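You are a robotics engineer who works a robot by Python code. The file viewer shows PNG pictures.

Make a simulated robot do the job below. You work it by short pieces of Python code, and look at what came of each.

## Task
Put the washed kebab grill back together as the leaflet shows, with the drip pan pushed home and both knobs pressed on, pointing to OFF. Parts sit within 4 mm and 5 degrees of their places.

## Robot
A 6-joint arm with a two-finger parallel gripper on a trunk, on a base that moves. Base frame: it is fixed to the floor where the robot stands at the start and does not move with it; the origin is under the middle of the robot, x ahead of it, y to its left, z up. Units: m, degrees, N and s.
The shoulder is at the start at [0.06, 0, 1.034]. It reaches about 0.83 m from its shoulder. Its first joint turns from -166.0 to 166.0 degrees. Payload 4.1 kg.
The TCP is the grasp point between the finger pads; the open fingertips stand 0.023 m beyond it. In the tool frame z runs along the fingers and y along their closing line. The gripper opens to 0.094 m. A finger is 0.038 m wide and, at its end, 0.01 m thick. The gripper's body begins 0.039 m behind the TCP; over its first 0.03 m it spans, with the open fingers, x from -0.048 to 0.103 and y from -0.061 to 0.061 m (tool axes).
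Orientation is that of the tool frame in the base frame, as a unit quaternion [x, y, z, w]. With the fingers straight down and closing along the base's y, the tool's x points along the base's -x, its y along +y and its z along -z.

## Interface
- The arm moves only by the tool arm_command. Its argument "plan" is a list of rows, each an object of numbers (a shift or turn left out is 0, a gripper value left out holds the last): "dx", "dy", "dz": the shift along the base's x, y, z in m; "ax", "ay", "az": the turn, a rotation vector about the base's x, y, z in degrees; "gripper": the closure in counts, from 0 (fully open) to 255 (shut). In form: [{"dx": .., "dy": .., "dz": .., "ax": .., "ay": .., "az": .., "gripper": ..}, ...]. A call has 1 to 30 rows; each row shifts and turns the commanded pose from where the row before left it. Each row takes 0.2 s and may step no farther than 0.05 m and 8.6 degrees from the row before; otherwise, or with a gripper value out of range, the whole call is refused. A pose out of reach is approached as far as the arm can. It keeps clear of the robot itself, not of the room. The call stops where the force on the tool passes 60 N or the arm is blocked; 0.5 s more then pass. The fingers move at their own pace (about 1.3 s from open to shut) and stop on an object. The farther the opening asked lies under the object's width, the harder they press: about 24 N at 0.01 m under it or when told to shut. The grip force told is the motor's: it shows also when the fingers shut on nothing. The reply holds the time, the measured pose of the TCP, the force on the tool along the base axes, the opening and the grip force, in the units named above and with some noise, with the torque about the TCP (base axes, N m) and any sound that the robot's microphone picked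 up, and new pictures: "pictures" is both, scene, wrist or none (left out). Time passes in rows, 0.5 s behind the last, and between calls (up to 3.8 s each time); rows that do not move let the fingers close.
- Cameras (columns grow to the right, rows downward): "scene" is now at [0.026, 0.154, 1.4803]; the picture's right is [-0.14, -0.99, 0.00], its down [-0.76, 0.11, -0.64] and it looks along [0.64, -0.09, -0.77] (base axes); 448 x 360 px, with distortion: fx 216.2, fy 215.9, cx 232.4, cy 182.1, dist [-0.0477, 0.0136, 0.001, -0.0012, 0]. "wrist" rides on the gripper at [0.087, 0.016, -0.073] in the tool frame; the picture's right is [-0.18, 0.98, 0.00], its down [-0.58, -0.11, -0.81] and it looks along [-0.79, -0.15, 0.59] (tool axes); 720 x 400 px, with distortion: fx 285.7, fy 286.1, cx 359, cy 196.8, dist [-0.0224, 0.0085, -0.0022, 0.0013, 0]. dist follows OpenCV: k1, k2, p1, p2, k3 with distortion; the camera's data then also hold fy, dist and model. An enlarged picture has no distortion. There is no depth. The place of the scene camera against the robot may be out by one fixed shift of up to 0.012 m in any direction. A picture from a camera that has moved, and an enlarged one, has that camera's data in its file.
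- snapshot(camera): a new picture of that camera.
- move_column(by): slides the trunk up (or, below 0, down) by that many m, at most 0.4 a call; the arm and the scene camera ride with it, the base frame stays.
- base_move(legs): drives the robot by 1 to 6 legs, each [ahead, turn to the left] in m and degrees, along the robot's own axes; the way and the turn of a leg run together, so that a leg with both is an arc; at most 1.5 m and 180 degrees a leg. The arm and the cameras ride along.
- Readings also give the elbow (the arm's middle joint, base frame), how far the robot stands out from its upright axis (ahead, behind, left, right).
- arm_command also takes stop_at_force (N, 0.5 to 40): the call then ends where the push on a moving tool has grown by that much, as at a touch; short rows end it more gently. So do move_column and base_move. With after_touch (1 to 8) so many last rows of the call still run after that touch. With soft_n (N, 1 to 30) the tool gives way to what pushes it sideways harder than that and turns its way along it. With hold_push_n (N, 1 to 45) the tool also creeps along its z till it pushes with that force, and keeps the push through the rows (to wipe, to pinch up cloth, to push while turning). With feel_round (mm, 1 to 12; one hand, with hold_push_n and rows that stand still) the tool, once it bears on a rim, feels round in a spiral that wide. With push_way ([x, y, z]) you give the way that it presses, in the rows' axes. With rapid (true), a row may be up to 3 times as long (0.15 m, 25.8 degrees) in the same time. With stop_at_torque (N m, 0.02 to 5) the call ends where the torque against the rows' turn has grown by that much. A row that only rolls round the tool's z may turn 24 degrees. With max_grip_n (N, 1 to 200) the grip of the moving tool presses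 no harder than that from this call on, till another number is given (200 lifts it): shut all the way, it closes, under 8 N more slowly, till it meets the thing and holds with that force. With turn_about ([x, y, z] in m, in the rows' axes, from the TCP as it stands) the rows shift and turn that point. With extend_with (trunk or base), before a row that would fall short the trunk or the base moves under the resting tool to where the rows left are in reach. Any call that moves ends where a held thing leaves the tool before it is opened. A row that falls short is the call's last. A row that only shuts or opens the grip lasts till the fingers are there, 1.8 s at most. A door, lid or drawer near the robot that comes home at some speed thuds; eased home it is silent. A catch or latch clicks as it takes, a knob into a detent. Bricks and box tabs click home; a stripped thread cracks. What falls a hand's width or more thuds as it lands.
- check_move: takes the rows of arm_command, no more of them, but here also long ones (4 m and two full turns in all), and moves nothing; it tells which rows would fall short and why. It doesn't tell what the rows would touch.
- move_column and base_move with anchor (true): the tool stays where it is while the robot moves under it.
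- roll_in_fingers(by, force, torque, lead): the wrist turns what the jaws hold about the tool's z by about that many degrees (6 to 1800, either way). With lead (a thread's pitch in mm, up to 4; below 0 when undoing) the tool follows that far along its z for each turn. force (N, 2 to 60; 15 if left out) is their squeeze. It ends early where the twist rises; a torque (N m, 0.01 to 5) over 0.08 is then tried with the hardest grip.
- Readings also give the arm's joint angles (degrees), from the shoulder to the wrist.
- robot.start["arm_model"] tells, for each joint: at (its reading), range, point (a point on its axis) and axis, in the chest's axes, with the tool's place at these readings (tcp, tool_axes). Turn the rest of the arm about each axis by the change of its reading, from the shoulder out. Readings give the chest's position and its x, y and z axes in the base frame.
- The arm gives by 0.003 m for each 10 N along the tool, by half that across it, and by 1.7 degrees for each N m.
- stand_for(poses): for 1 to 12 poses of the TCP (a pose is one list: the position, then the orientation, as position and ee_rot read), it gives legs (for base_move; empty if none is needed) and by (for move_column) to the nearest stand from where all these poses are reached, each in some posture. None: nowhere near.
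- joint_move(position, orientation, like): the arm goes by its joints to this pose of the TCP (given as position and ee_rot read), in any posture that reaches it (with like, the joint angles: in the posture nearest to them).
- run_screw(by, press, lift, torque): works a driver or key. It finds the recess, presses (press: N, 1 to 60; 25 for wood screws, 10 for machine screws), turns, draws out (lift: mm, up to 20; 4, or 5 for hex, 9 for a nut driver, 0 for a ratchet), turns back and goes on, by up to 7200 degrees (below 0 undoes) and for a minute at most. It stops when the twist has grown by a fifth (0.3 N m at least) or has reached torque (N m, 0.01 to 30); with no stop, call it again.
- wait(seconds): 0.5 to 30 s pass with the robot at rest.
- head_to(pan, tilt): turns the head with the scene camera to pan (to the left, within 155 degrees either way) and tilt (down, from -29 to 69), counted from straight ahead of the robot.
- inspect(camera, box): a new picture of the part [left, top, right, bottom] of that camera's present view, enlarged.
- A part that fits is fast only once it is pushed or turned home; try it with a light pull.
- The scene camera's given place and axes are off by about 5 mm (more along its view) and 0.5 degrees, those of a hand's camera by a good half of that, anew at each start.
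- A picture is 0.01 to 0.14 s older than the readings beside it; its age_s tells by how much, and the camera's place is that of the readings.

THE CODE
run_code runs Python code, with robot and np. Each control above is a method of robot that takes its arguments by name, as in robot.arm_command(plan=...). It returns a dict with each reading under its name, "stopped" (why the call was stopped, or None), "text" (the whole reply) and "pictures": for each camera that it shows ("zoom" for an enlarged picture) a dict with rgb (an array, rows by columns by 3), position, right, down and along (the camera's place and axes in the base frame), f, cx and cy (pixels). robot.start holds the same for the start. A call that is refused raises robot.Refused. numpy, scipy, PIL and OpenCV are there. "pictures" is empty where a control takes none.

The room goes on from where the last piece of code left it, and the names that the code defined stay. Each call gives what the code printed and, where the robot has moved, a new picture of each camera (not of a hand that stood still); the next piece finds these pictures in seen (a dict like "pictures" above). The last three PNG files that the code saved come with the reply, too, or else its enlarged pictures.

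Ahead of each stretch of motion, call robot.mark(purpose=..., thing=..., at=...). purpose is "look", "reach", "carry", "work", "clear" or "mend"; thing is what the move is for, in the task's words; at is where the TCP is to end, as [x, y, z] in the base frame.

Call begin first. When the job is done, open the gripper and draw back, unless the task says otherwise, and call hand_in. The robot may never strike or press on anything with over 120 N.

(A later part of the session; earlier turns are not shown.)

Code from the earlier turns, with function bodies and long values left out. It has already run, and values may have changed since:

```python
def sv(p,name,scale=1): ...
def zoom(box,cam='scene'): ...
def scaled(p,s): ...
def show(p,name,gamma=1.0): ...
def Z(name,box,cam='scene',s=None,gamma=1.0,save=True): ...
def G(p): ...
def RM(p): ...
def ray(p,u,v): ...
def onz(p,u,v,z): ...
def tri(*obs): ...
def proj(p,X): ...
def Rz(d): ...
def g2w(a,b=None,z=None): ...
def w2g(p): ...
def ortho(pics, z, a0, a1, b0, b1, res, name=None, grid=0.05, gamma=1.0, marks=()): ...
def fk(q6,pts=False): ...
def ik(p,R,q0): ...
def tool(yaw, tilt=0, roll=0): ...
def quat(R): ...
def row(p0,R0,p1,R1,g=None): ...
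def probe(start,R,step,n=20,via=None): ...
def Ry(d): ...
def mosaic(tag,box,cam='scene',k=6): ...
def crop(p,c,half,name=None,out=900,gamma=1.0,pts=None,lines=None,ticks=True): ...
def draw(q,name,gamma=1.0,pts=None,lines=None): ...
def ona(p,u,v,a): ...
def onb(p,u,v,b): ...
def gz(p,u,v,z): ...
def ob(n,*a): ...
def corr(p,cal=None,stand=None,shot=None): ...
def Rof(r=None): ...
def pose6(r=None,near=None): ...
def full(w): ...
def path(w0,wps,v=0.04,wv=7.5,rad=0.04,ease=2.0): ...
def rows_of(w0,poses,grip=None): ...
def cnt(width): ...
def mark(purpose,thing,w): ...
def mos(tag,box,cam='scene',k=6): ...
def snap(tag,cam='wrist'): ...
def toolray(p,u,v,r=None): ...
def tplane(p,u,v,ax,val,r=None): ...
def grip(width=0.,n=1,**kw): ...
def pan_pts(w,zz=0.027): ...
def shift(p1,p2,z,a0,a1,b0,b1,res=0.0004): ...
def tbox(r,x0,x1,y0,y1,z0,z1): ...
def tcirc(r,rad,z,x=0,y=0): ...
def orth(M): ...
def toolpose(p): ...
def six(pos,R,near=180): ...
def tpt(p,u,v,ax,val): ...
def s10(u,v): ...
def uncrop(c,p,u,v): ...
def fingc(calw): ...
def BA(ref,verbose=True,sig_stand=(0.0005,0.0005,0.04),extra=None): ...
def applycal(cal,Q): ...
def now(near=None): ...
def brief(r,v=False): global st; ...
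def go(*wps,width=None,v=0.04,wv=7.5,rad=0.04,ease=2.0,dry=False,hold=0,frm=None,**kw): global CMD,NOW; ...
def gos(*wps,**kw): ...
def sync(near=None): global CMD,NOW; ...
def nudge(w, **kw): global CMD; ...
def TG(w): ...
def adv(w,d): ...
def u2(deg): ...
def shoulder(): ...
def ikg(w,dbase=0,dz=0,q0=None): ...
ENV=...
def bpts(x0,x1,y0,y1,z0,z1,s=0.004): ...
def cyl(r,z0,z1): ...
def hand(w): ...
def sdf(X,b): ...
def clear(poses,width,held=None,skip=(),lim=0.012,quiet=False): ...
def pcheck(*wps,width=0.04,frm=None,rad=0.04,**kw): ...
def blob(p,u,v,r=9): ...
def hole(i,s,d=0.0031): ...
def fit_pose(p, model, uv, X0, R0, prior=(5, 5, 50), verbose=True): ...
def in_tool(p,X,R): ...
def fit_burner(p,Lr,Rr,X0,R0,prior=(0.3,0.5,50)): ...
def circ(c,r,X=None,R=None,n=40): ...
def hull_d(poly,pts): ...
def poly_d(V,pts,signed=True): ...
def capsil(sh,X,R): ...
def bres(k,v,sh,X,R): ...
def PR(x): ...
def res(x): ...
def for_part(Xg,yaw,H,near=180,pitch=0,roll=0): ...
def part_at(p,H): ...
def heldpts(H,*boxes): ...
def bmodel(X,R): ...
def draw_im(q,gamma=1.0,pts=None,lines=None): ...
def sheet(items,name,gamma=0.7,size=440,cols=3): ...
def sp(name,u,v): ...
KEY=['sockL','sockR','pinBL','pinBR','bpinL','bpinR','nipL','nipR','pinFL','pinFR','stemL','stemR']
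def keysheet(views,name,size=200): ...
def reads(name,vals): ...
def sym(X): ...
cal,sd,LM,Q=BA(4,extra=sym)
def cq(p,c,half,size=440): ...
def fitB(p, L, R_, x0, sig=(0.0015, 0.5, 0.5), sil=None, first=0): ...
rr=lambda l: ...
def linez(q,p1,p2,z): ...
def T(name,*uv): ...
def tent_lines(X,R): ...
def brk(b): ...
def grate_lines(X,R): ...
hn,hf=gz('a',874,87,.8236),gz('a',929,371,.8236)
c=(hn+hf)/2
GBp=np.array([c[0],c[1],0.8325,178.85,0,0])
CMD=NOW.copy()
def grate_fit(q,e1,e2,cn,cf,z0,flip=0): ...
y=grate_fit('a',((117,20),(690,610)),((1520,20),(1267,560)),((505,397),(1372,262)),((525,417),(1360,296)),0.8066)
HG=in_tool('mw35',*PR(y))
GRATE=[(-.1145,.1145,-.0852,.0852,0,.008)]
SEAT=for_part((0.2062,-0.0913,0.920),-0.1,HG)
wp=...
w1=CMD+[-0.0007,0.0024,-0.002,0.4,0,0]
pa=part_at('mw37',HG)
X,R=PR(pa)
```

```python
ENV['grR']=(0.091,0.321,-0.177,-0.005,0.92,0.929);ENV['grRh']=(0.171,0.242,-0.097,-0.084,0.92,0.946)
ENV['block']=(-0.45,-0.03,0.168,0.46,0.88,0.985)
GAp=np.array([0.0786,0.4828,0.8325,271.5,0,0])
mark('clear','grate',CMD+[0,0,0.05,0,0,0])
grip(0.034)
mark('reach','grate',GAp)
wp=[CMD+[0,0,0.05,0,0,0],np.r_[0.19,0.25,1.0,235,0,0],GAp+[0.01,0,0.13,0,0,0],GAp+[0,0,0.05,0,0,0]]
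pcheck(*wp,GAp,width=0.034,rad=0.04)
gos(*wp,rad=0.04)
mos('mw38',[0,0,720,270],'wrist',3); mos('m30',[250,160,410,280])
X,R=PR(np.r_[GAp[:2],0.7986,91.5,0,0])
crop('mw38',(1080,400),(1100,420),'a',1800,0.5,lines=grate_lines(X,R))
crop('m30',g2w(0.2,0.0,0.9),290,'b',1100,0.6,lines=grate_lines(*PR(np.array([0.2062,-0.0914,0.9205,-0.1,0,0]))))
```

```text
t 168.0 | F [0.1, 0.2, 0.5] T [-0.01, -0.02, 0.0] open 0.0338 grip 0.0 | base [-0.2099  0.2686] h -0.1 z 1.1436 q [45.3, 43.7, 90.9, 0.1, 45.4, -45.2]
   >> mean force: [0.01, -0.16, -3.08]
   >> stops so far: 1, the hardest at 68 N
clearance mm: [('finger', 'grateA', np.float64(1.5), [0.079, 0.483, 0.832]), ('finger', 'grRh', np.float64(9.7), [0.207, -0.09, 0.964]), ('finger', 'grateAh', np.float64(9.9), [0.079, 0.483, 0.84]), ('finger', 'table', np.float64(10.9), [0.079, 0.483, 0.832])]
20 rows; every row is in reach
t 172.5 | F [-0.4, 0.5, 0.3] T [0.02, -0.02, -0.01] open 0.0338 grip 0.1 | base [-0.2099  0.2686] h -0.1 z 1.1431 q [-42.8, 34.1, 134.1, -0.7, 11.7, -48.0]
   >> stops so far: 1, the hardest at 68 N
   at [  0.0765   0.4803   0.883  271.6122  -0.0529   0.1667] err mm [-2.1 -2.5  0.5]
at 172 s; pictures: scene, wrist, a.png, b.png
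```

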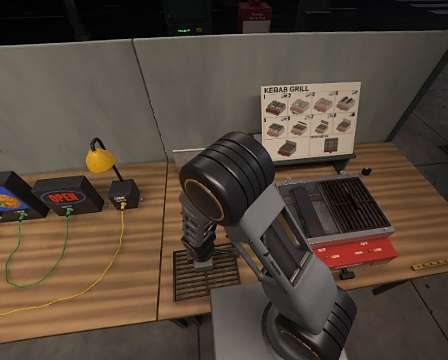

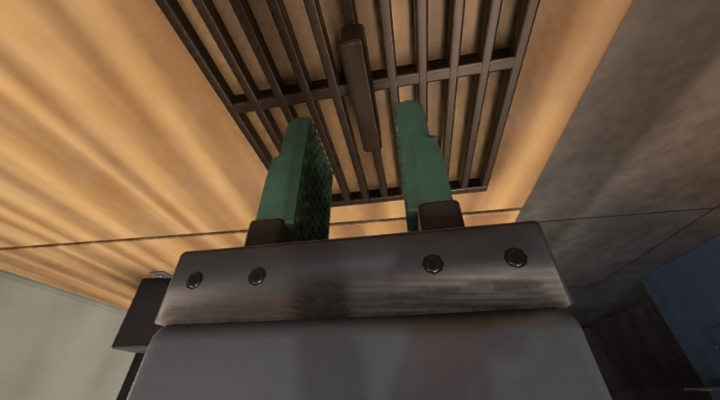

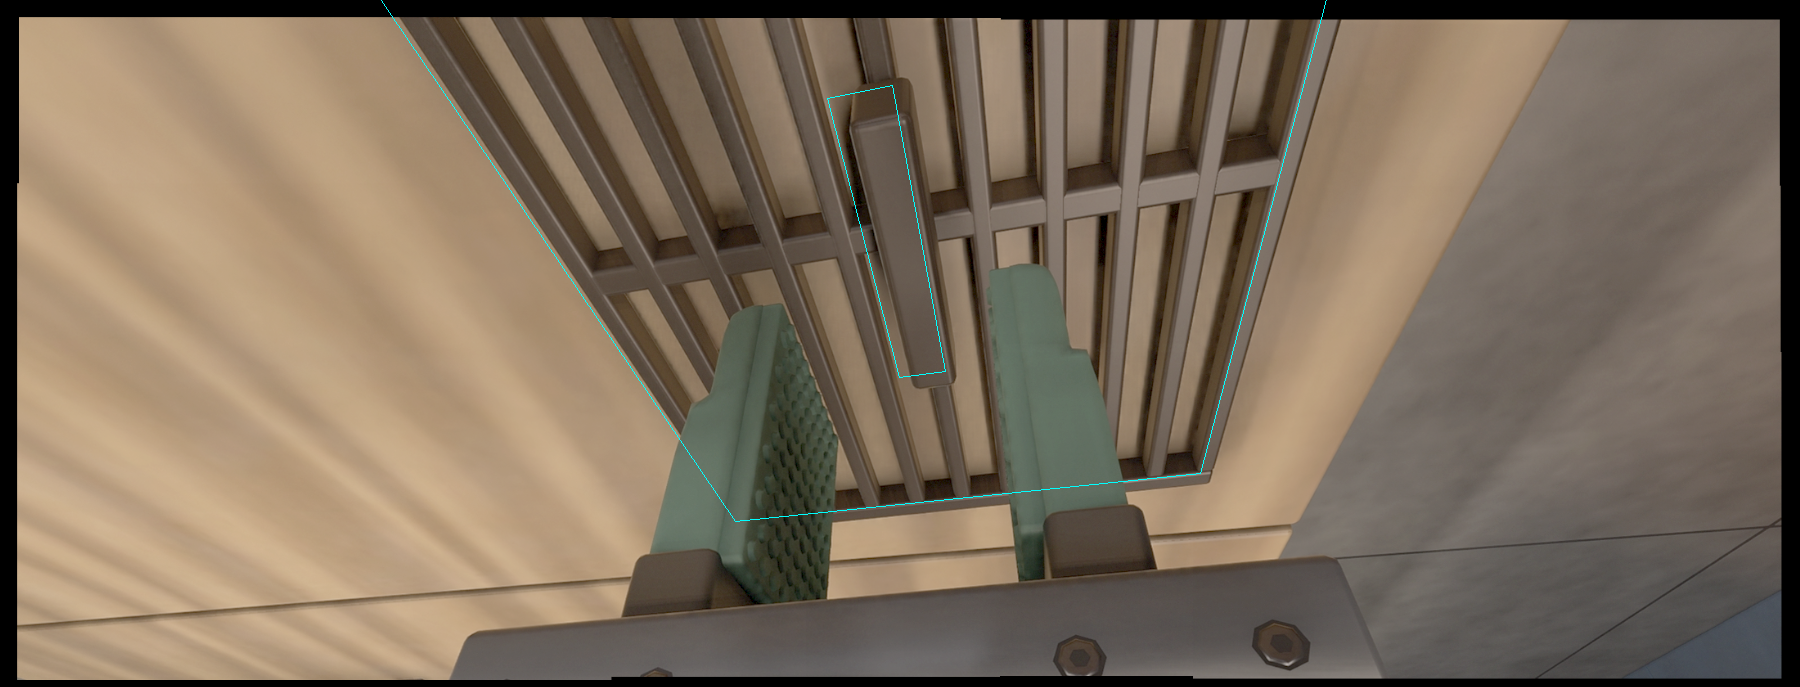

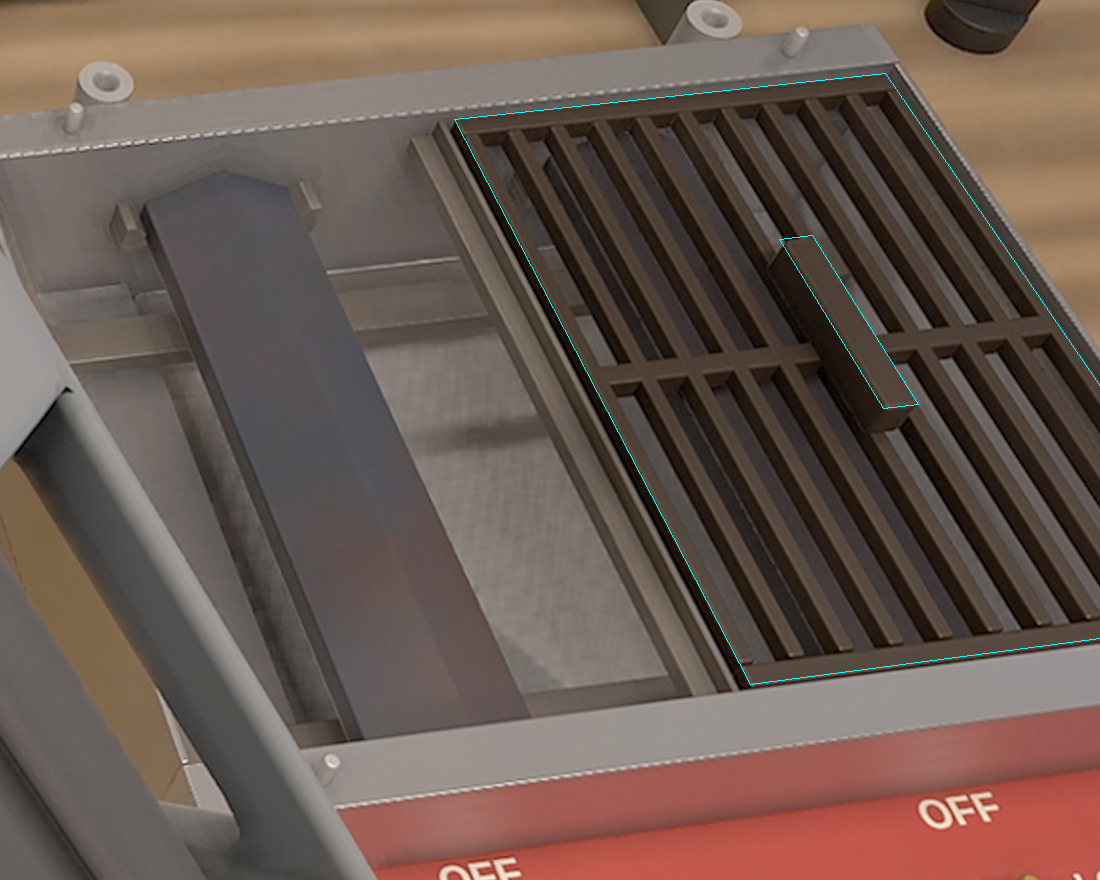

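```python
y=grate_fit('a',((398,18),(680,418)),((1341,20),(1211,478)),((592,273),(1279,158)),((606,295),(1274,184)),0.8066)
GAp=np.array([y[0],y[1],y[2]+0.0338,180+y[3],0,0]); print(GAp); CMD[:4]=NOW[:4]
go(GAp,v=0.015,ease=1)
grip(0.); mos('mw39',[0,0,720,270],'wrist',3); sync(270)
X,R=PR(np.r_[NOW[:2],0.7986,NOW[3]-180,0,0])
crop('mw39',(1080,400),(1100,420),'a',1800,0.5,lines=grate_lines(X,R))
```

```text
z top 0.8058999999999996 angles 3.49 1.64 1.46 1.73 centre [0.0755 0.488  0.8059] 92.56741063317988
[  0.0755   0.488    0.8317 272.5674   0.       0.    ]
t 173.8 | F [-0.1, -1.5, 7.2] T [-0.03, 0.13, 0.06] open 0.0339 grip 0.0 | base [-0.2099  0.2686] h -0.1 z 1.1432 q [-43.9, 44.4, 129.3, -0.5, 6.2, -48.1]
   >> stops so far: 1, the hardest at 68 N
   at [  0.0766   0.4906   0.8335 272.5206  -0.0676   0.0459] err mm [1.  2.6 1.8]
t 174.8 | F [-5.4, -0.2, 7.6] T [0.26, 0.17, -0.39] open 0.0122 grip 23.8 | base [-0.21    0.2687] h -0.1 z 1.1439 q [-43.9, 44.4, 129.4, 0.2, 6.2, -47.9]
   >> mean force: [-1.42, -0.58, 7.2]
   >> stops so far: 1, the hardest at 68 N
at 175 s; pictures: scene, wrist, a.png
```

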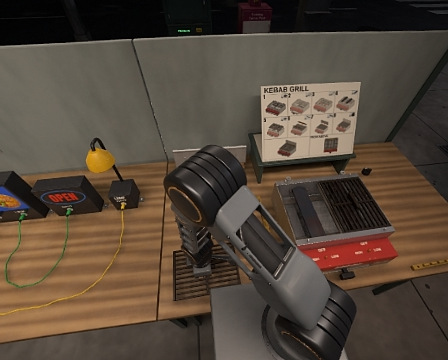

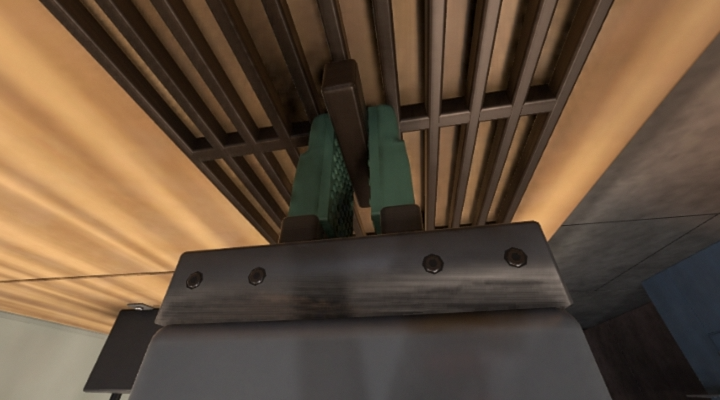

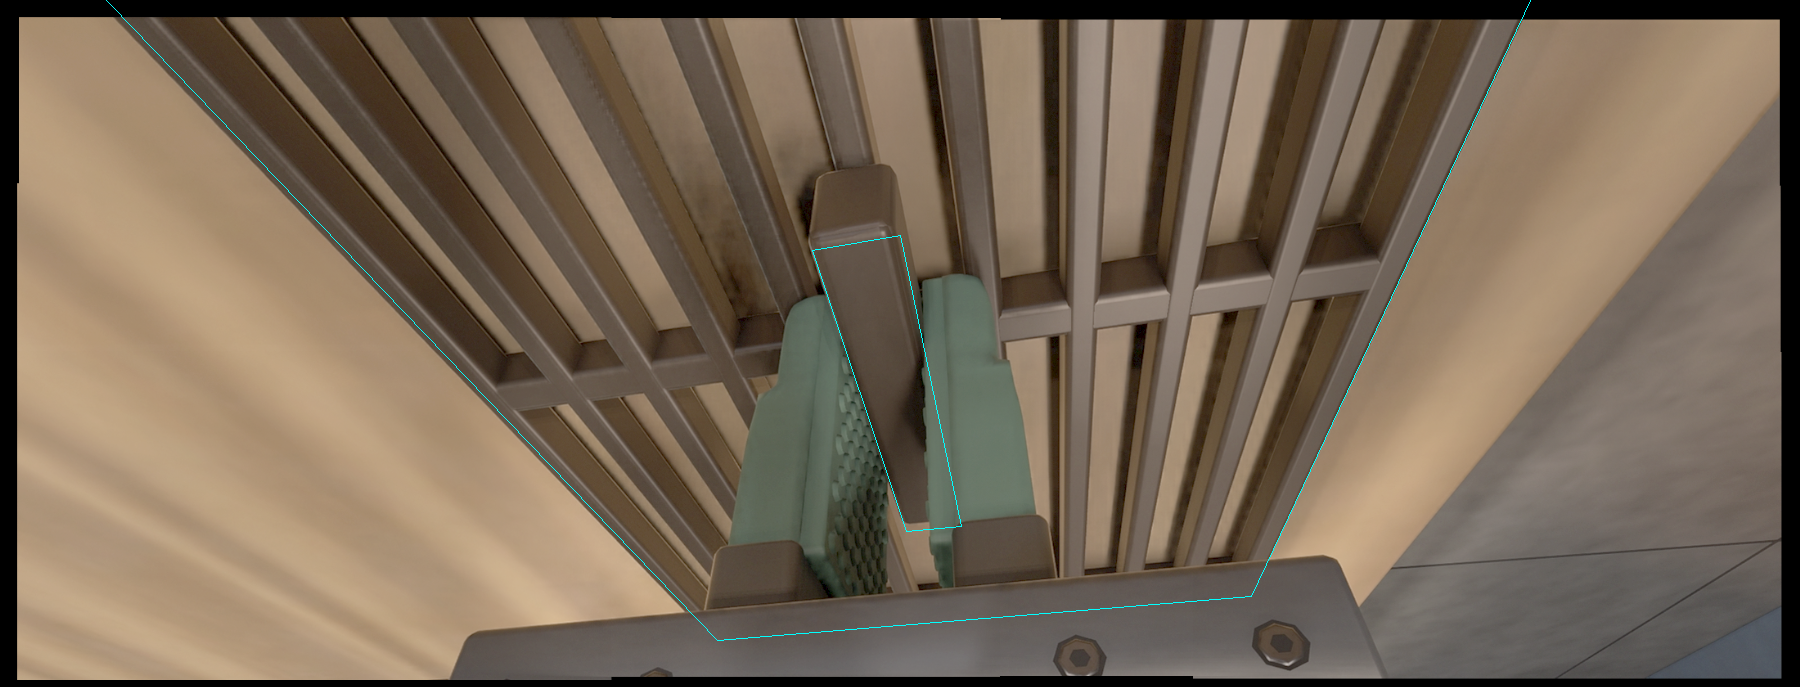

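```python
import inspect as _i
print(now(), CMD)
print(ENV.keys())
print(GRATE)
crop('mw39',(1080,400),(1100,420),'a',1800)
```

```text
[  0.075    0.4911   0.8333 271.7794  -0.0632  -0.0233] [  0.075    0.4911   0.8333 271.7794  -0.0632  -0.0233]
dict_keys(['table', 'wall', 'panel', 'frontwall', 'backwall', 'Lwall', 'Rwall', 'Lledge', 'Rledge', 'mid', 'floor', 'barF', 'barB', 'standtop', 'standR', 'standL', 'panhandle', 'leaf0', 'leaf1', 'leaf2', 'leaf3', 'leaf4', 'leaf5', 'leaf6', 'leaf7', 'leaf8', 'brFL', 'brBL', 'stemL', 'brFR', 'brBR', 'stemR', 'pinFL', 'pinFR', 'pinBL', 'pinBR', 'knobA', 'knobB', 'railA', 'railB', 'grateA', 'guard', 'burnR', 'burnL', 'tentR', 'tentRr', 'grateAh', 'holder', 'tentL', 'tentLr', 'grR', 'grRh', 'block'])
[(-0.1145, 0.1145, -0.0852, 0.0852, 0, 0.008)]
at 175 s; pictures: a.png
```

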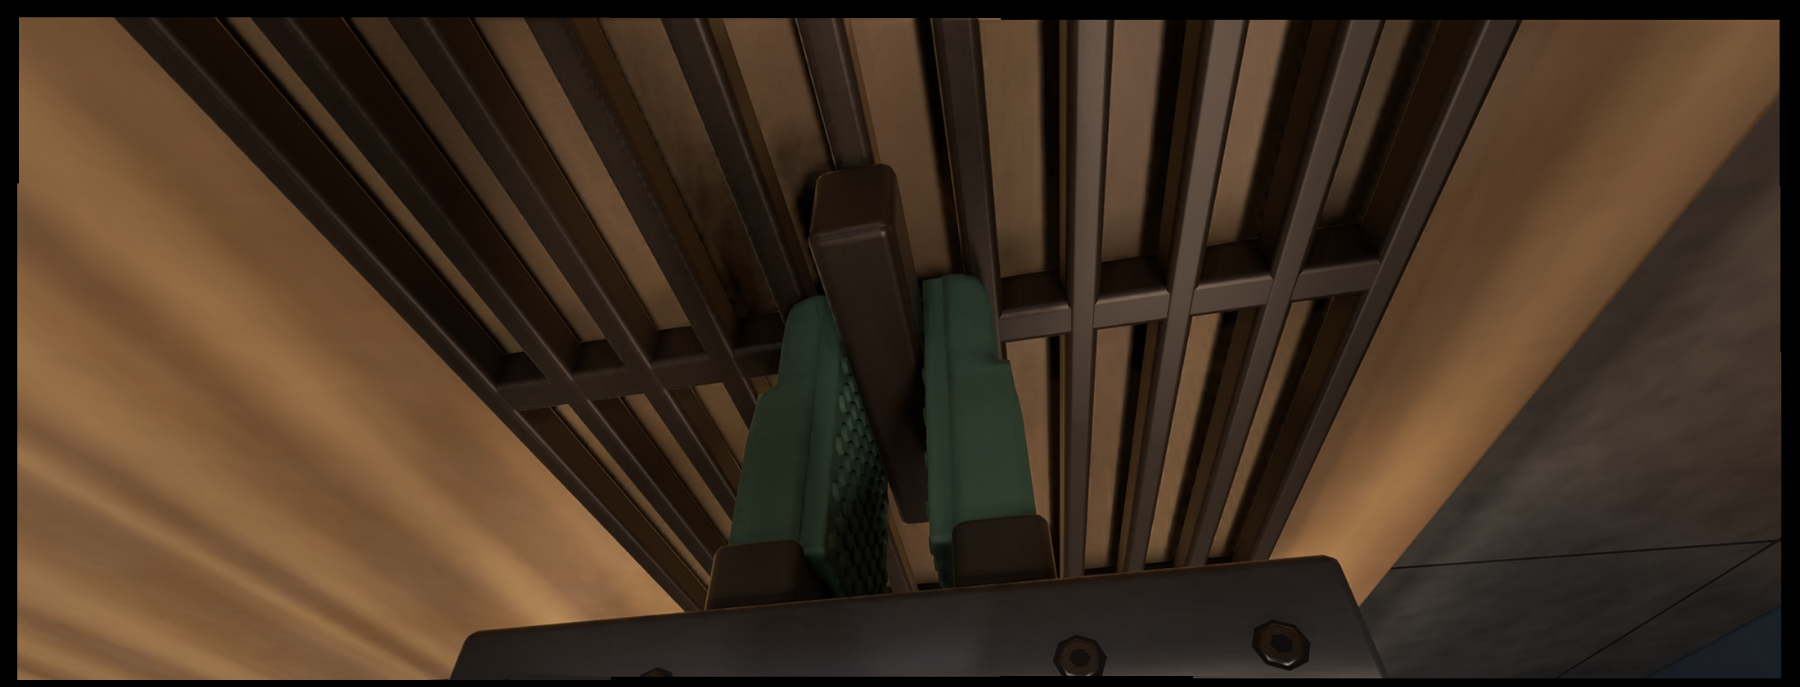

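```python
HG_B=HG
y=grate_fit('a',((122,20),(690,608)),((1520,20),(1268,560)),((497,391),(1380,258)),((520,411),(1368,291)),0.8066)
HG=in_tool('mw39',*PR(y)); print(y,HG,HG_B)
for k,v in ENV.items(): print(k,v)
```

```text
z top 0.8062999999999996 angles 2.28 1.79 1.99 1.76 centre [0.0751 0.4893 0.8063] 92.03122358611003
[ 0.0751  0.4893  0.7983 92.0312  0.      0.    ] (array([ 0.0019, -0.0001,  0.035 ]), array([[-1.    ,  0.0044, -0.0011],
       [ 0.0044,  1.    ,  0.0004],
       [ 0.0011,  0.0004, -1.    ]])) (array([ 0.0008, -0.0003,  0.0348]), array([[-1.    ,  0.0034, -0.002 ],
       [ 0.0034,  1.    ,  0.001 ],
       [ 0.002 ,  0.001 , -1.    ]]))
table (-0.065, 0.66, -0.64, 1.5, 0.77, 0.7986)
wall (0.65, 0.7, -0.64, 1.5, 0.8, 1.5)
panel (0.001, 0.071, -0.182, 0.177, 0.8, 0.881)
frontwall (0.069, 0.089, -0.1815, 0.177, 0.8, 0.933)
backwall (0.3235, 0.344, -0.183, 0.176, 0.8, 0.933)
Lwall (0.07, 0.344, 0.172, 0.177, 0.8, 0.933)
Rwall (0.07, 0.344, -0.1828, -0.178, 0.8, 0.933)
Lledge (0.089, 0.325, 0.16, 0.173, 0.91, 0.921)
Rledge (0.089, 0.325, -0.179, -0.166, 0.91, 0.921)
mid (0.089, 0.325, -0.012, 0.006, 0.91, 0.929)
floor (0.089, 0.325, -0.18, 0.175, 0.8, 0.845)
barF (0.11, 0.133, -0.18, 0.175, 0.845, 0.856)
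barB (0.28, 0.303, -0.18, 0.175, 0.845, 0.856)
standtop (0.436, 0.65, -0.234, 0.227, 0.916, 0.939)
standR (0.445, 0.65, -0.217, -0.202, 0.8, 0.92)
standL (0.445, 0.65, 0.196, 0.212, 0.8, 0.92)
panhandle (-0.035, 0.002, -0.026, 0.022, 0.815, 0.839)
leaf0 (0.445, 0.65, -0.214, 0.208, 0.94, 0.97)
leaf1 (0.4605, 0.65, -0.214, 0.208, 0.97, 1.0)
leaf2 (0.476, 0.65, -0.214, 0.208, 1.0, 1.03)
leaf3 (0.4915, 0.65, -0.214, 0.208, 1.03, 1.06)
leaf4 (0.507, 0.65, -0.214, 0.208, 1.06, 1.0899999999999999)
leaf5 (0.5225, 0.65, -0.214, 0.208, 1.0899999999999999, 1.1199999999999999)
leaf6 (0.538, 0.65, -0.214, 0.208, 1.1199999999999999, 1.15)
leaf7 (0.5535, 0.65, -0.214, 0.208, 1.15, 1.18)
leaf8 (0.569, 0.65, -0.214, 0.208, 1.18, 1.21)
brFL (0.089, 0.102, 0.039, 0.11499999999999999, 0.885, 0.908)
brBL (0.312, 0.325, 0.039, 0.11499999999999999, 0.885, 0.908)
stemL (0.028, 0.036, 0.073, 0.082, 0.88, 0.896)
brFR (0.089, 0.102, -0.121, -0.045000000000000005, 0.885, 0.908)
brBR (0.312, 0.325, -0.121, -0.045000000000000005, 0.885, 0.908)
stemR (0.028, 0.036, -0.08700000000000001, -0.078, 0.88, 0.896)
pinFL (np.float64(0.07617444759462301), np.float64(0.08217444759462302), np.float64(0.1342753546288313), np.float64(0.1402753546288313), 0.93, 0.945)
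pinFR (np.float64(0.0760246494112659), np.float64(0.0820246494112659), np.float64(-0.14528029190783906), np.float64(-0.13928029190783905), 0.93, 0.945)
pinBL (np.float64(0.3304516550852077), np.float64(0.3364516550852077), np.float64(0.13397089799715753), np.float64(0.13997089799715753), 0.93, 0.945)
pinBR (np.float64(0.3298428956507633), np.float64(0.3358428956507633), np.float64(-0.14737393056943193), np.float64(-0.14137393056943193), 0.93, 0.945)
knobA (0.425, 0.463, -0.37, -0.33, 0.8, 0.832)
knobB (0.274, 0.312, -0.279, -0.24, 0.8, 0.832)
railA (0.045, 0.37, 0.217, 0.238, 0.8, 0.821)
railB (-0.04, -0.015, -0.59, -0.268, 0.8, 0.821)
grateA (-0.009, 0.167, 0.365, 0.6, 0.8, 0.808)
guard (0.562, 0.588, 0.25, 0.593, 0.8, 0.937)
burnR (0.11, 0.3, -0.094, -0.07, 0.856, 0.881)
burnL (0.11, 0.3, 0.066, 0.09, 0.856, 0.881)
tentR (0.09, 0.322, -0.11, -0.055, 0.887, 0.898)
tentRr (0.09, 0.322, -0.088, -0.077, 0.887, 0.913)
grateAh (0.072, 0.085, 0.448, 0.518, 0.8, 0.824)
holder (0.53, 0.61, 0.262, 0.584, 0.8, 0.83)
tentL (0.09, 0.322, 0.05, 0.105, 0.887, 0.898)
tentLr (0.09, 0.322, 0.072, 0.083, 0.887, 0.913)
grR (0.091, 0.321, -0.177, -0.005, 0.92, 0.929)
grRh (0.171, 0.242, -0.097, -0.084, 0.92, 0.946)
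block (-0.45, -0.03, 0.168, 0.46, 0.88, 0.985)
at 175 s; pictures: none, as the robot has not moved
```

```python
ENV.pop('grateA'); ENV.pop('grateAh')
wL=for_part((0.2062,0.0866,0.9205),-0.1,HG); print(wL)
hp=heldpts(HG,*GRATE)
w1=CMD.copy(); w1[2]+=0.03; w1[0]+=0.004
w2=np.array([0.135,0.45,0.95,266,0,0]); w3=np.array([0.175,0.33,1.01,228,0,0]); w4=wL.copy(); w4[2]=1.012; w4[1]+=0.012; w5=wL.copy(); w5[2]+=0.021
wps=[w1,w2,w3,w4,w5]
c=pcheck(*wps,width=0.012,held=hp,skip=(('held','table'),('fingers','table')),rad=0.03)
ok=go(*wps,dry=True,rad=0.03)
```

```text
[  0.208    0.0867   0.9555 179.6482  -0.0632  -0.0233]
clearance mm: [('held', 'Lwall', np.float64(8.5), [0.208, 0.087, 0.976]), ('held', 'frontwall', np.float64(8.9), [0.208, 0.087, 0.976]), ('held', 'backwall', np.float64(8.9), [0.208, 0.087, 0.976]), ('held', 'pinFL', np.float64(9.6), [0.208, 0.087, 0.976]), ('held', 'pinBL', np.float64(9.7), [0.208, 0.087, 0.976])]
18 rows; every row is in reach
at 175 s; pictures: scene, wrist
```

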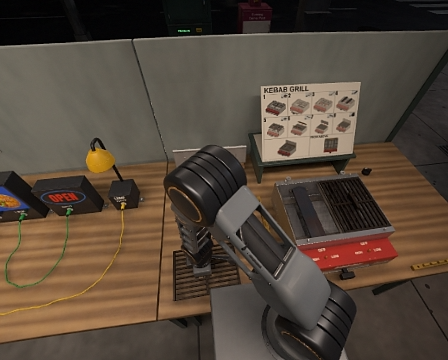

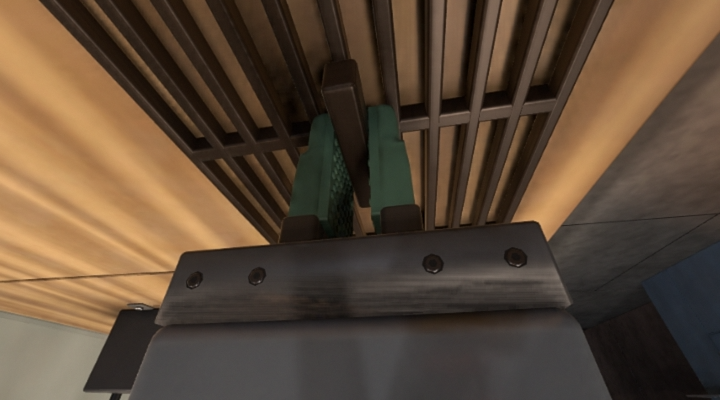

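```python
mark('carry','grate',wL)
r=go(*wps,rad=0.03,v=0.03,hold=2)
mos('m40',[250,160,410,280],'scene',2) if False else None
```

```text
t 179.5 | F [0.5, 0.7, -10.9] T [0.04, -0.01, 0.0] open 0.0122 grip 24.0 | base [-0.2099  0.2686] h -0.1 z 1.1443 q [27.2, 27.7, 116.4, 0.0, 35.8, -27.6]
   >> mean force: [0.28, -0.2, -10.74]
   >> stops so far: 1, the hardest at 68 N
   at [  0.209    0.0854   0.9743 180.5119  -0.0735   0.0134] err mm [ 0.9 -1.2 -2.2]
at 180 s; pictures: scene, wrist
```

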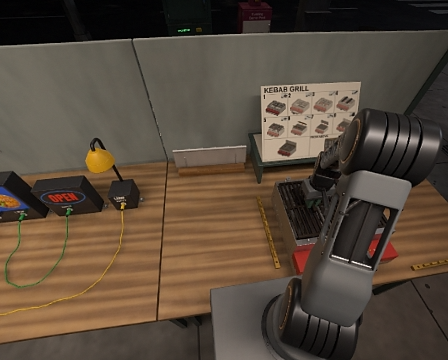

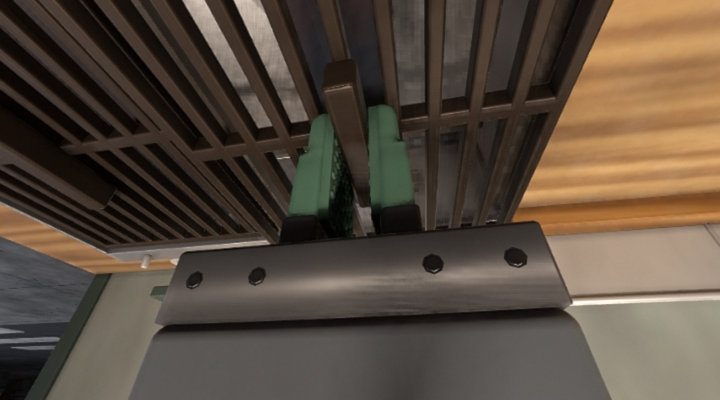

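```python
mos('m40',[250,160,410,280],'scene')
pw=snap('w40','wrist')
x=part_at('w40',HG); print(x)
L=grate_lines(*PR(x))
tgt=np.array([0.2062,0.0866,0.9205,-0.1,0,0])
crop('m40',np.array([0.2,0.13,0.935]),(260,260),'a',1300,gamma=0.7,pts=np.array(list(LM.values())),lines=None)
crop('m40',np.array([0.2,0.13,0.935]),(260,260),'b',1300,gamma=0.7,pts=np.array(list(LM.values())),lines=L)
```

```text
[ 0.2071  0.0853  0.9393  0.7637 -0.0102 -0.0367]
at 180 s; pictures: a.png, b.png
```

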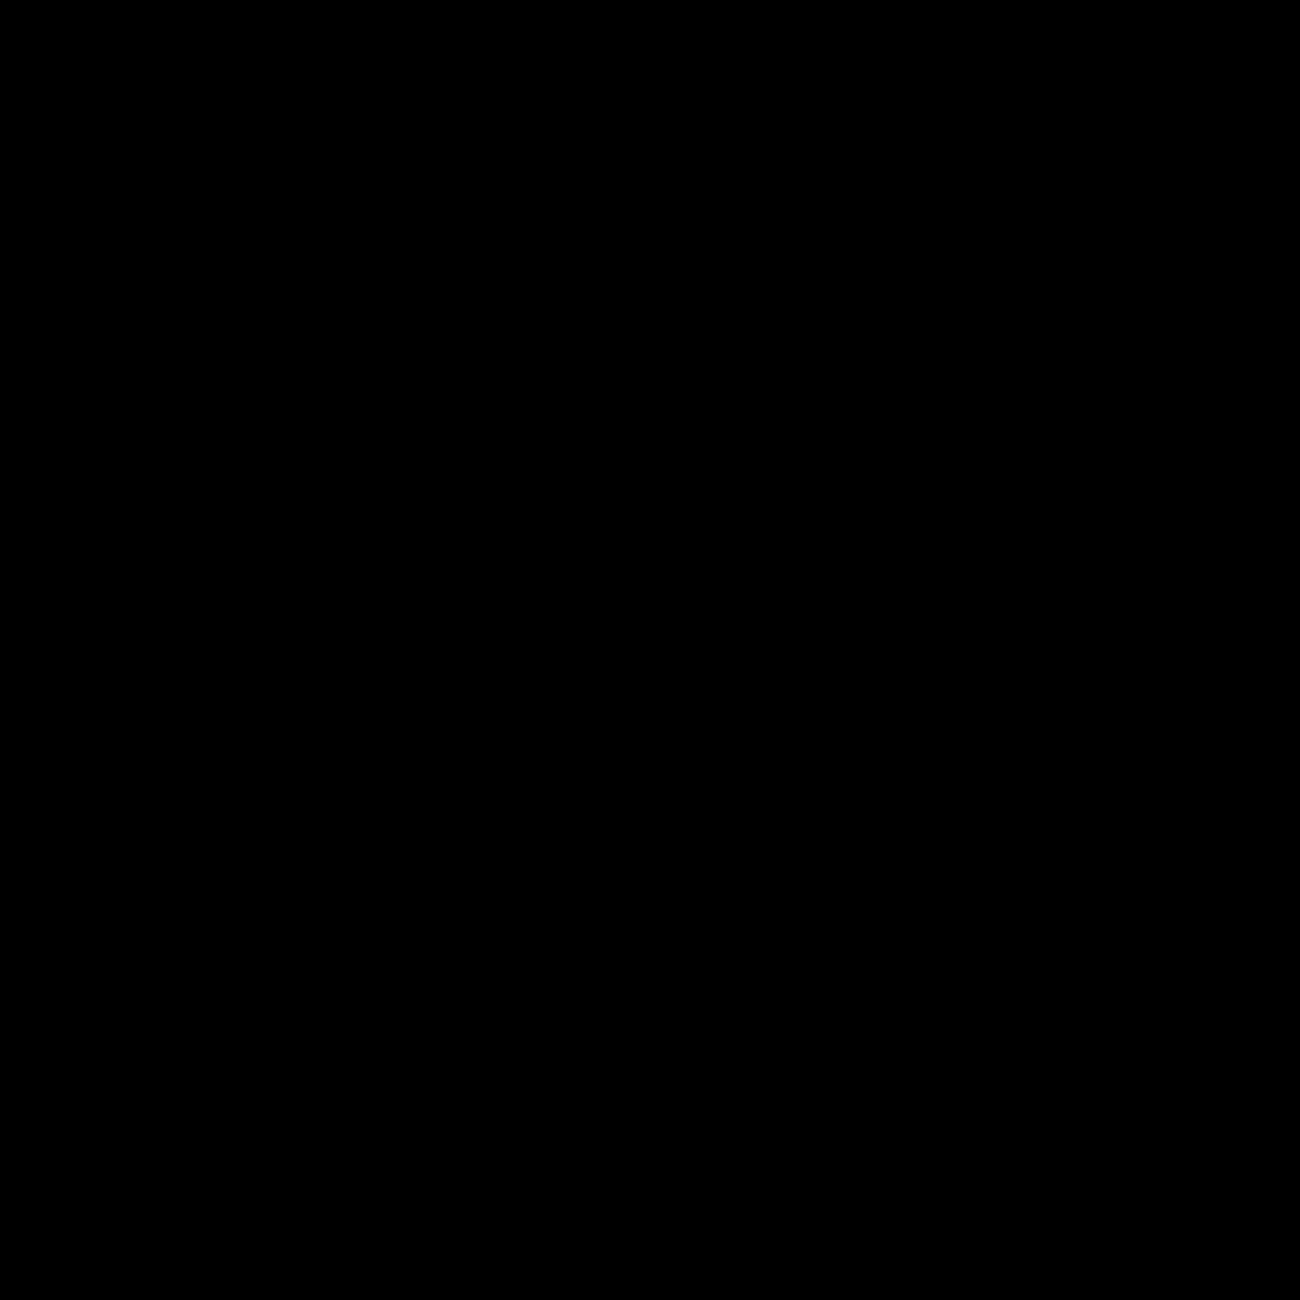

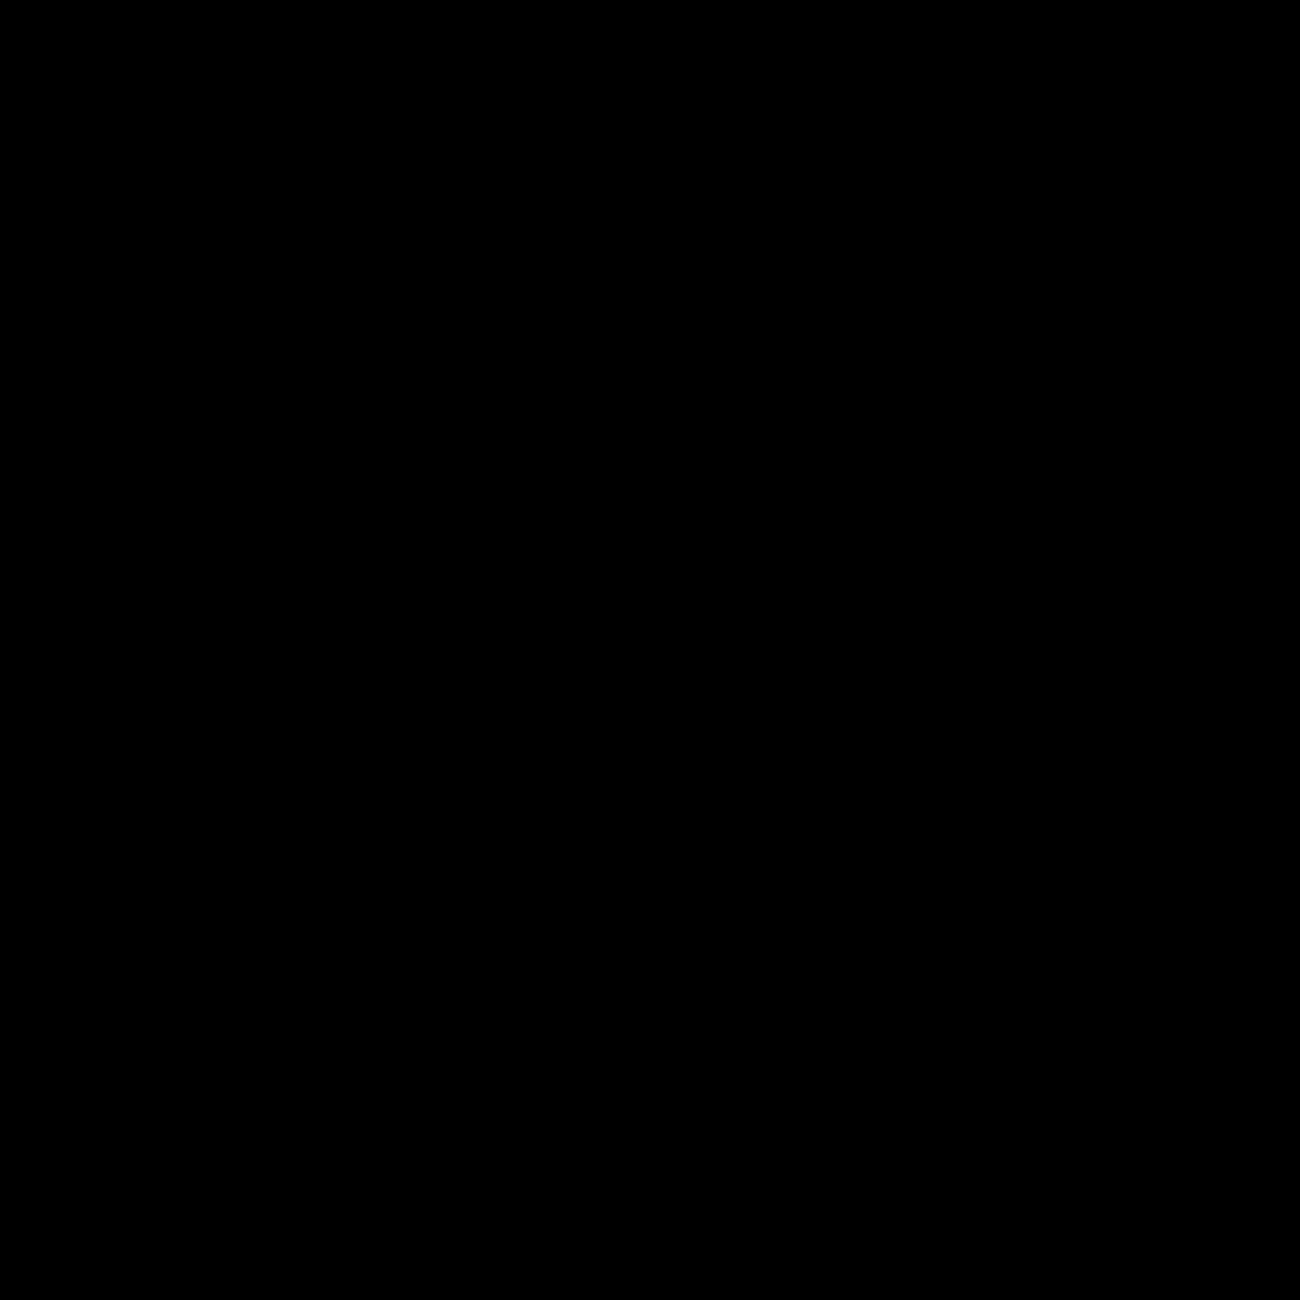

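```python
print(LM)
LMW=np.array([g2w(np.array(v)) if abs(v[0])<0.4 else v for v in LM.values()])
crop('m40',g2w(np.array([0.2,0.13,0.935])),(260,260),'a',1300,gamma=0.7,pts=LMW,lines=None)
crop('m40',g2w(np.array([0.2,0.13,0.935])),(260,260),'b',1300,gamma=0.7,pts=LMW,lines=L)
```

```text
{'sockL': array([0.8686, 0.0086, 0.9329]), 'sockR': array([ 0.9134, -0.2269,  0.9328]), 'pinBL': array([0.8452, 0.0246, 0.944 ]), 'pinBR': array([ 0.8976, -0.2502,  0.944 ]), 'bpinL': array([ 0.8152, -0.0421,  0.8683]), 'bpinR': array([ 0.845 , -0.1992,  0.8683]), 'pinFL': array([ 0.5956, -0.0231,  0.944 ]), 'pinFR': array([ 0.6481, -0.2977,  0.944 ]), 'stemL': array([ 0.5606, -0.0906,  0.8955]), 'stemR': array([ 0.5902, -0.2476,  0.8955]), 'eyeA': array([0.5014, 0.1127, 0.801 ]), 'railA1': array([0.5665, 0.061 , 0.8108]), 'railA2': array([0.8402, 0.117 , 0.8108]), 'railB1': array([ 0.5694, -0.4631,  0.8108]), 'markA': array([ 1.0471, -0.4245,  0.8298]), 'markB': array([ 0.88  , -0.3635,  0.8297]), 'capB': array([ 0.9624, -0.3507,  0.8231]), 'capA': array([0.6701, 0.1334, 0.8211]), 'redFL': array([0.5129, 0.001 , 0.8782]), 'redFR': array([ 0.5797, -0.3499,  0.8807]), 'rimFL': array([0.5793, 0.0136, 0.9321]), 'rimFR': array([ 0.646 , -0.3377,  0.9321]), 'rimBL': array([0.8467, 0.0643, 0.932 ]), 'rimBR': array([ 0.9134, -0.2877,  0.932 ]), 'tentB_FR': array([ 0.6034, -0.4271,  0.8006]), 'tentA_ridgeB': array([0.9471, 0.2229, 0.8221]), 'tentA_ridgeF': array([0.7219, 0.2074, 0.8173]), 'railB2': array([ 0.6262, -0.7366,  0.8108]), 'hB1': array([ 0.9866, -0.3473,  0.8223]), 'hB2': array([ 1.1076, -0.3318,  0.8223]), 'nipR': array([ 0.6782, -0.2311,  0.869 ]), 'nipL': array([ 0.6482, -0.074 ,  0.869 ])}
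at 180 s; pictures: a.png, b.png
```

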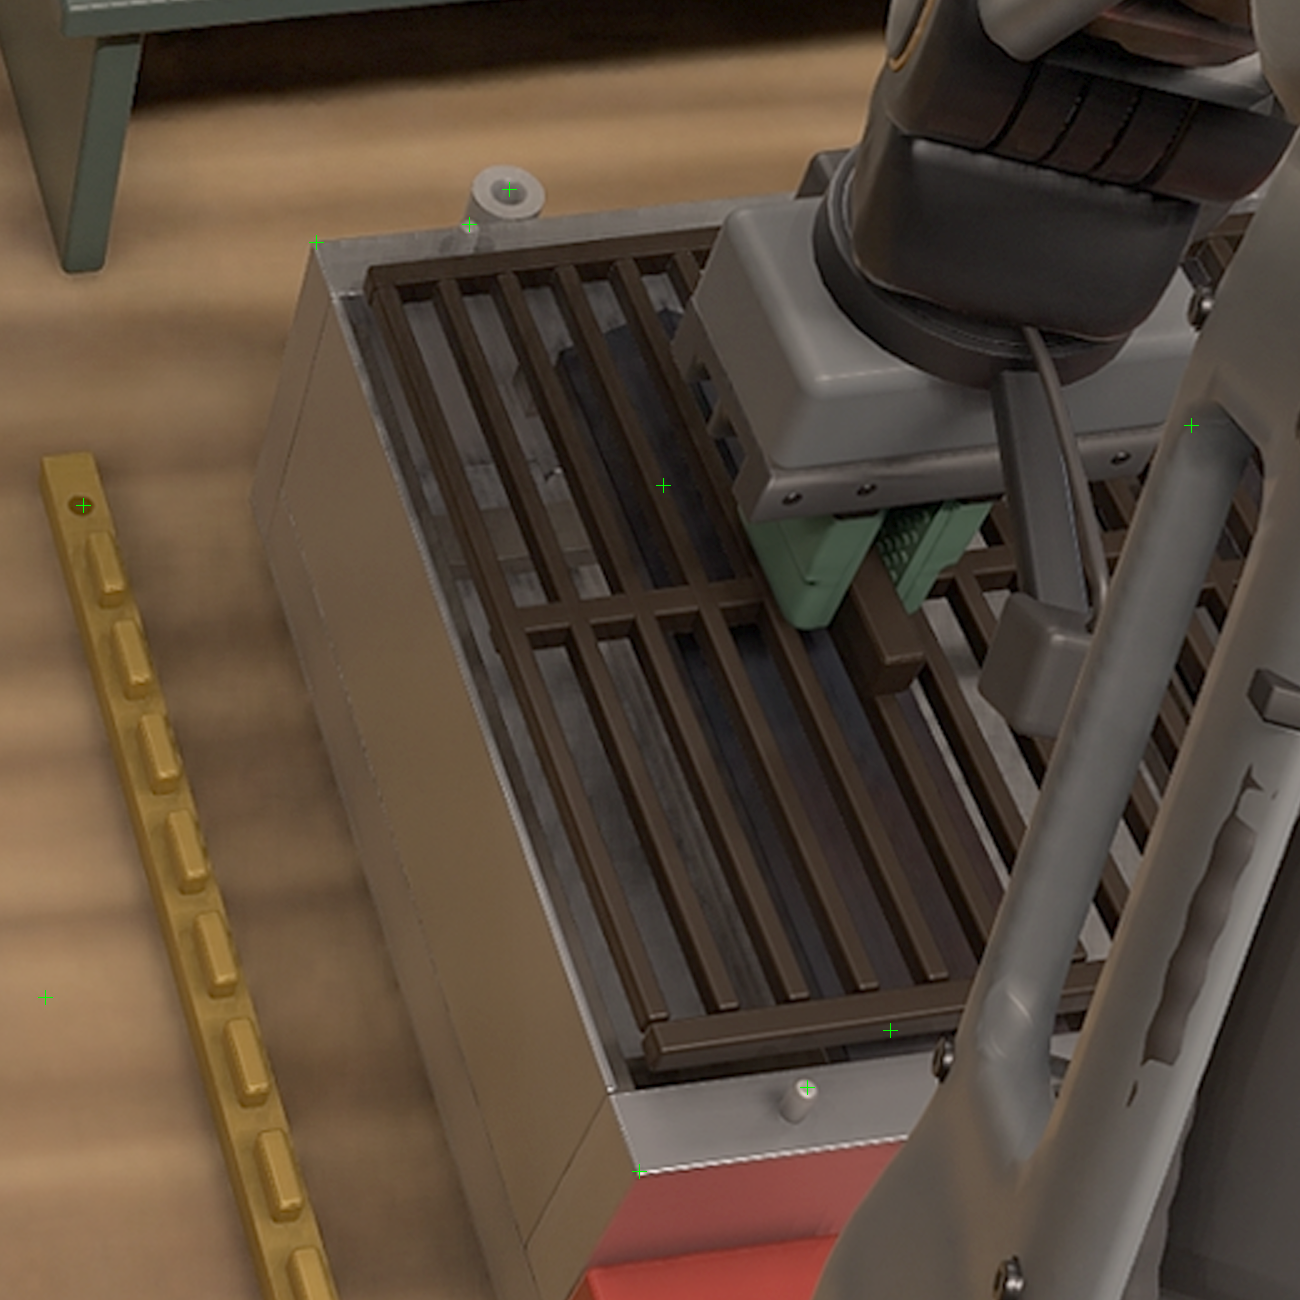

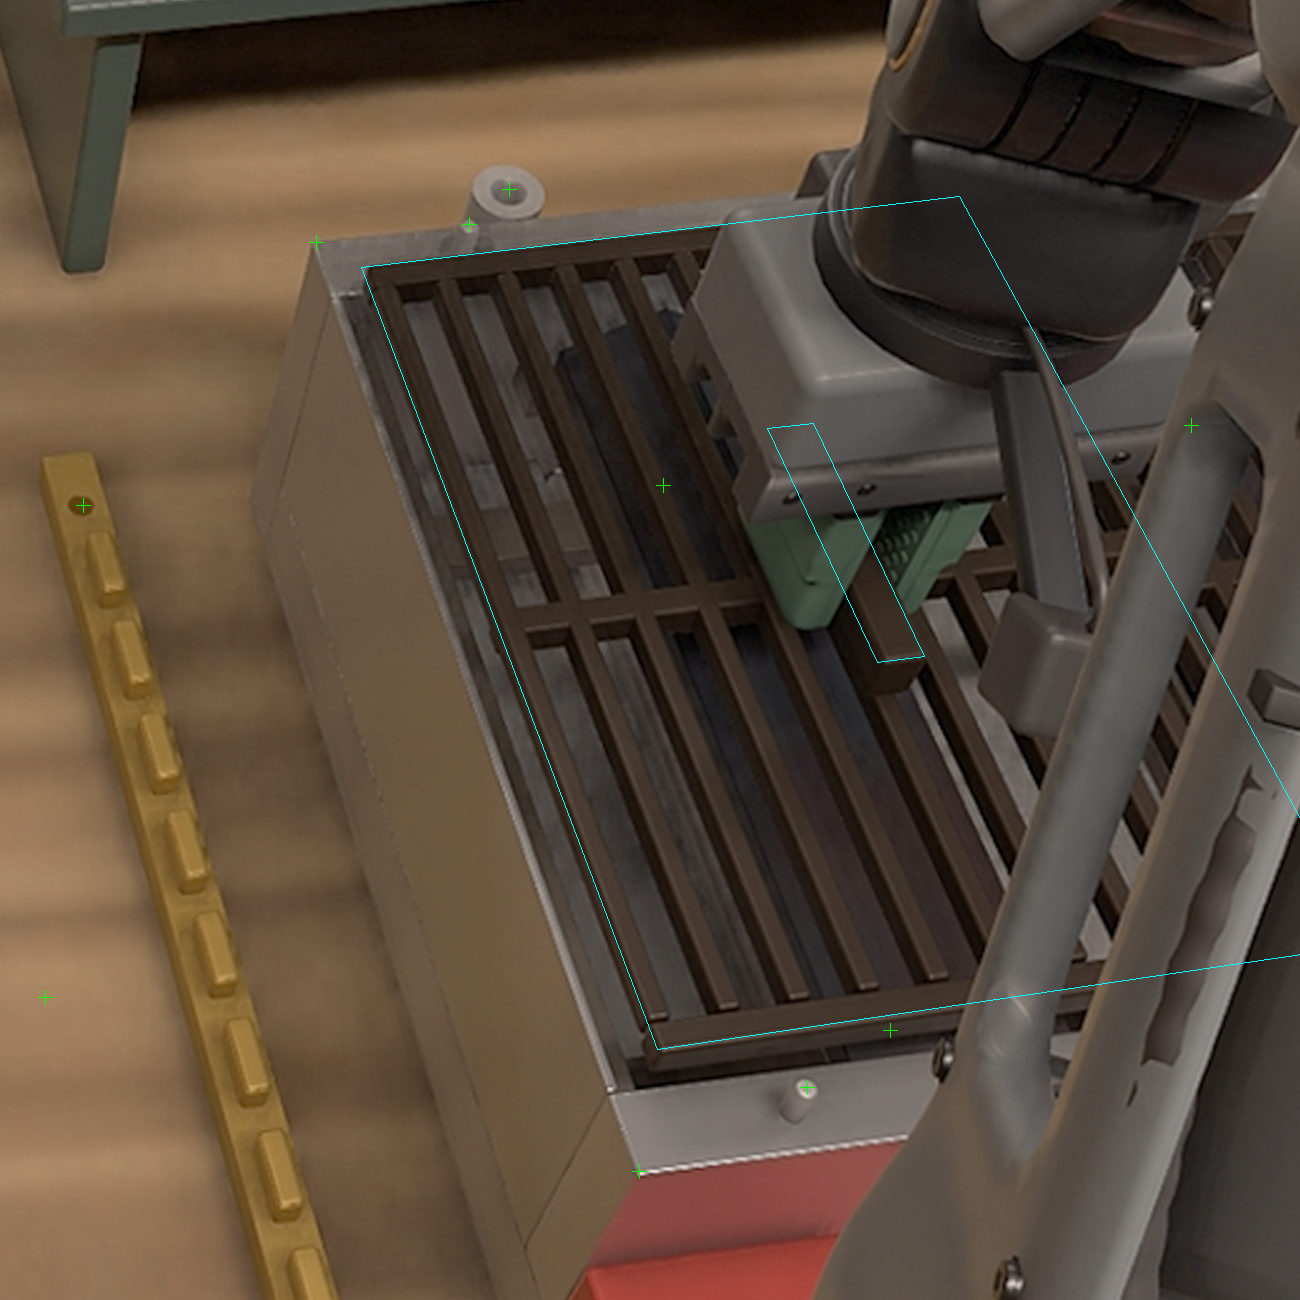

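```python
w=CMD.copy(); w[1]+=0.0013; w[0]-=0.0004; w[3]-=0.6; w[2]-=0.004
w2=w.copy(); w2[2]-=0.021
r=go(w,w2,v=0.003,ease=0,rad=0.002,stop_at_force=7)
snap('w41'); print(part_at('w41',HG))
```

```text
t 181.8 | F [-0.4, -0.5, -8.6] T [-0.15, 0.31, -0.06] open 0.0122 grip 23.7 | base [-0.2099  0.2686] h -0.1 z 1.1443 q [27.0, 30.3, 116.4, 0.0, 33.3, -26.9]
   >> stops so far: 1, the hardest at 68 N
   >> stopped in row 9: the force on the tool changed by as much as was asked; the commanded pose now lies on the row's line, as far along as the tool got
   at [  0.2101   0.087    0.9561 180.0025   0.0079  -0.0005] err mm [ 2.5 -0.9  4.6]
[ 0.2082  0.087   0.9211  0.2543  0.0711 -0.0225]
at 182 s; pictures: scene, wrist
```

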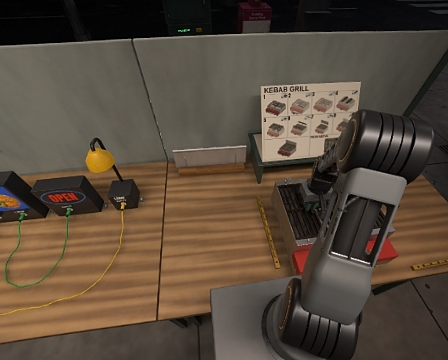

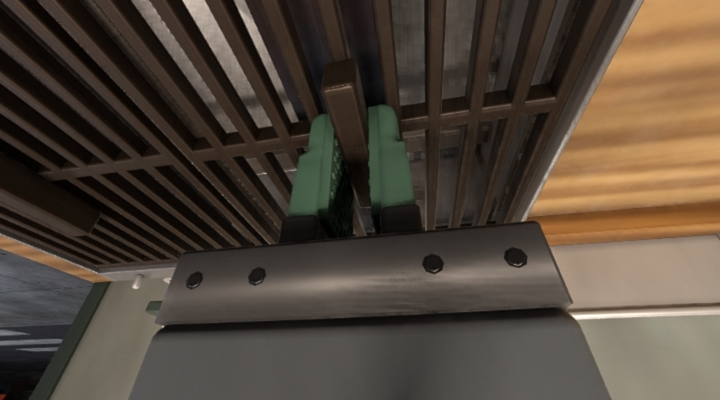

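```python
mos('m41',[250,160,410,280],'scene')
x=part_at('w41',HG)
crop('m41',g2w(np.array([0.2,0.13,0.935])),(260,260),'a',1300,gamma=0.7,pts=LMW,lines=grate_lines(*PR(tgt)))
mos('mw41',[0,0,720,400],'wrist',3)
crop('mw41',(1080,500),(1100,520),'b',1800,gamma=0.7,lines=grate_lines(*PR(x)),pts=LMW)
```

```text
at 182 s; pictures: a.png, b.png
```

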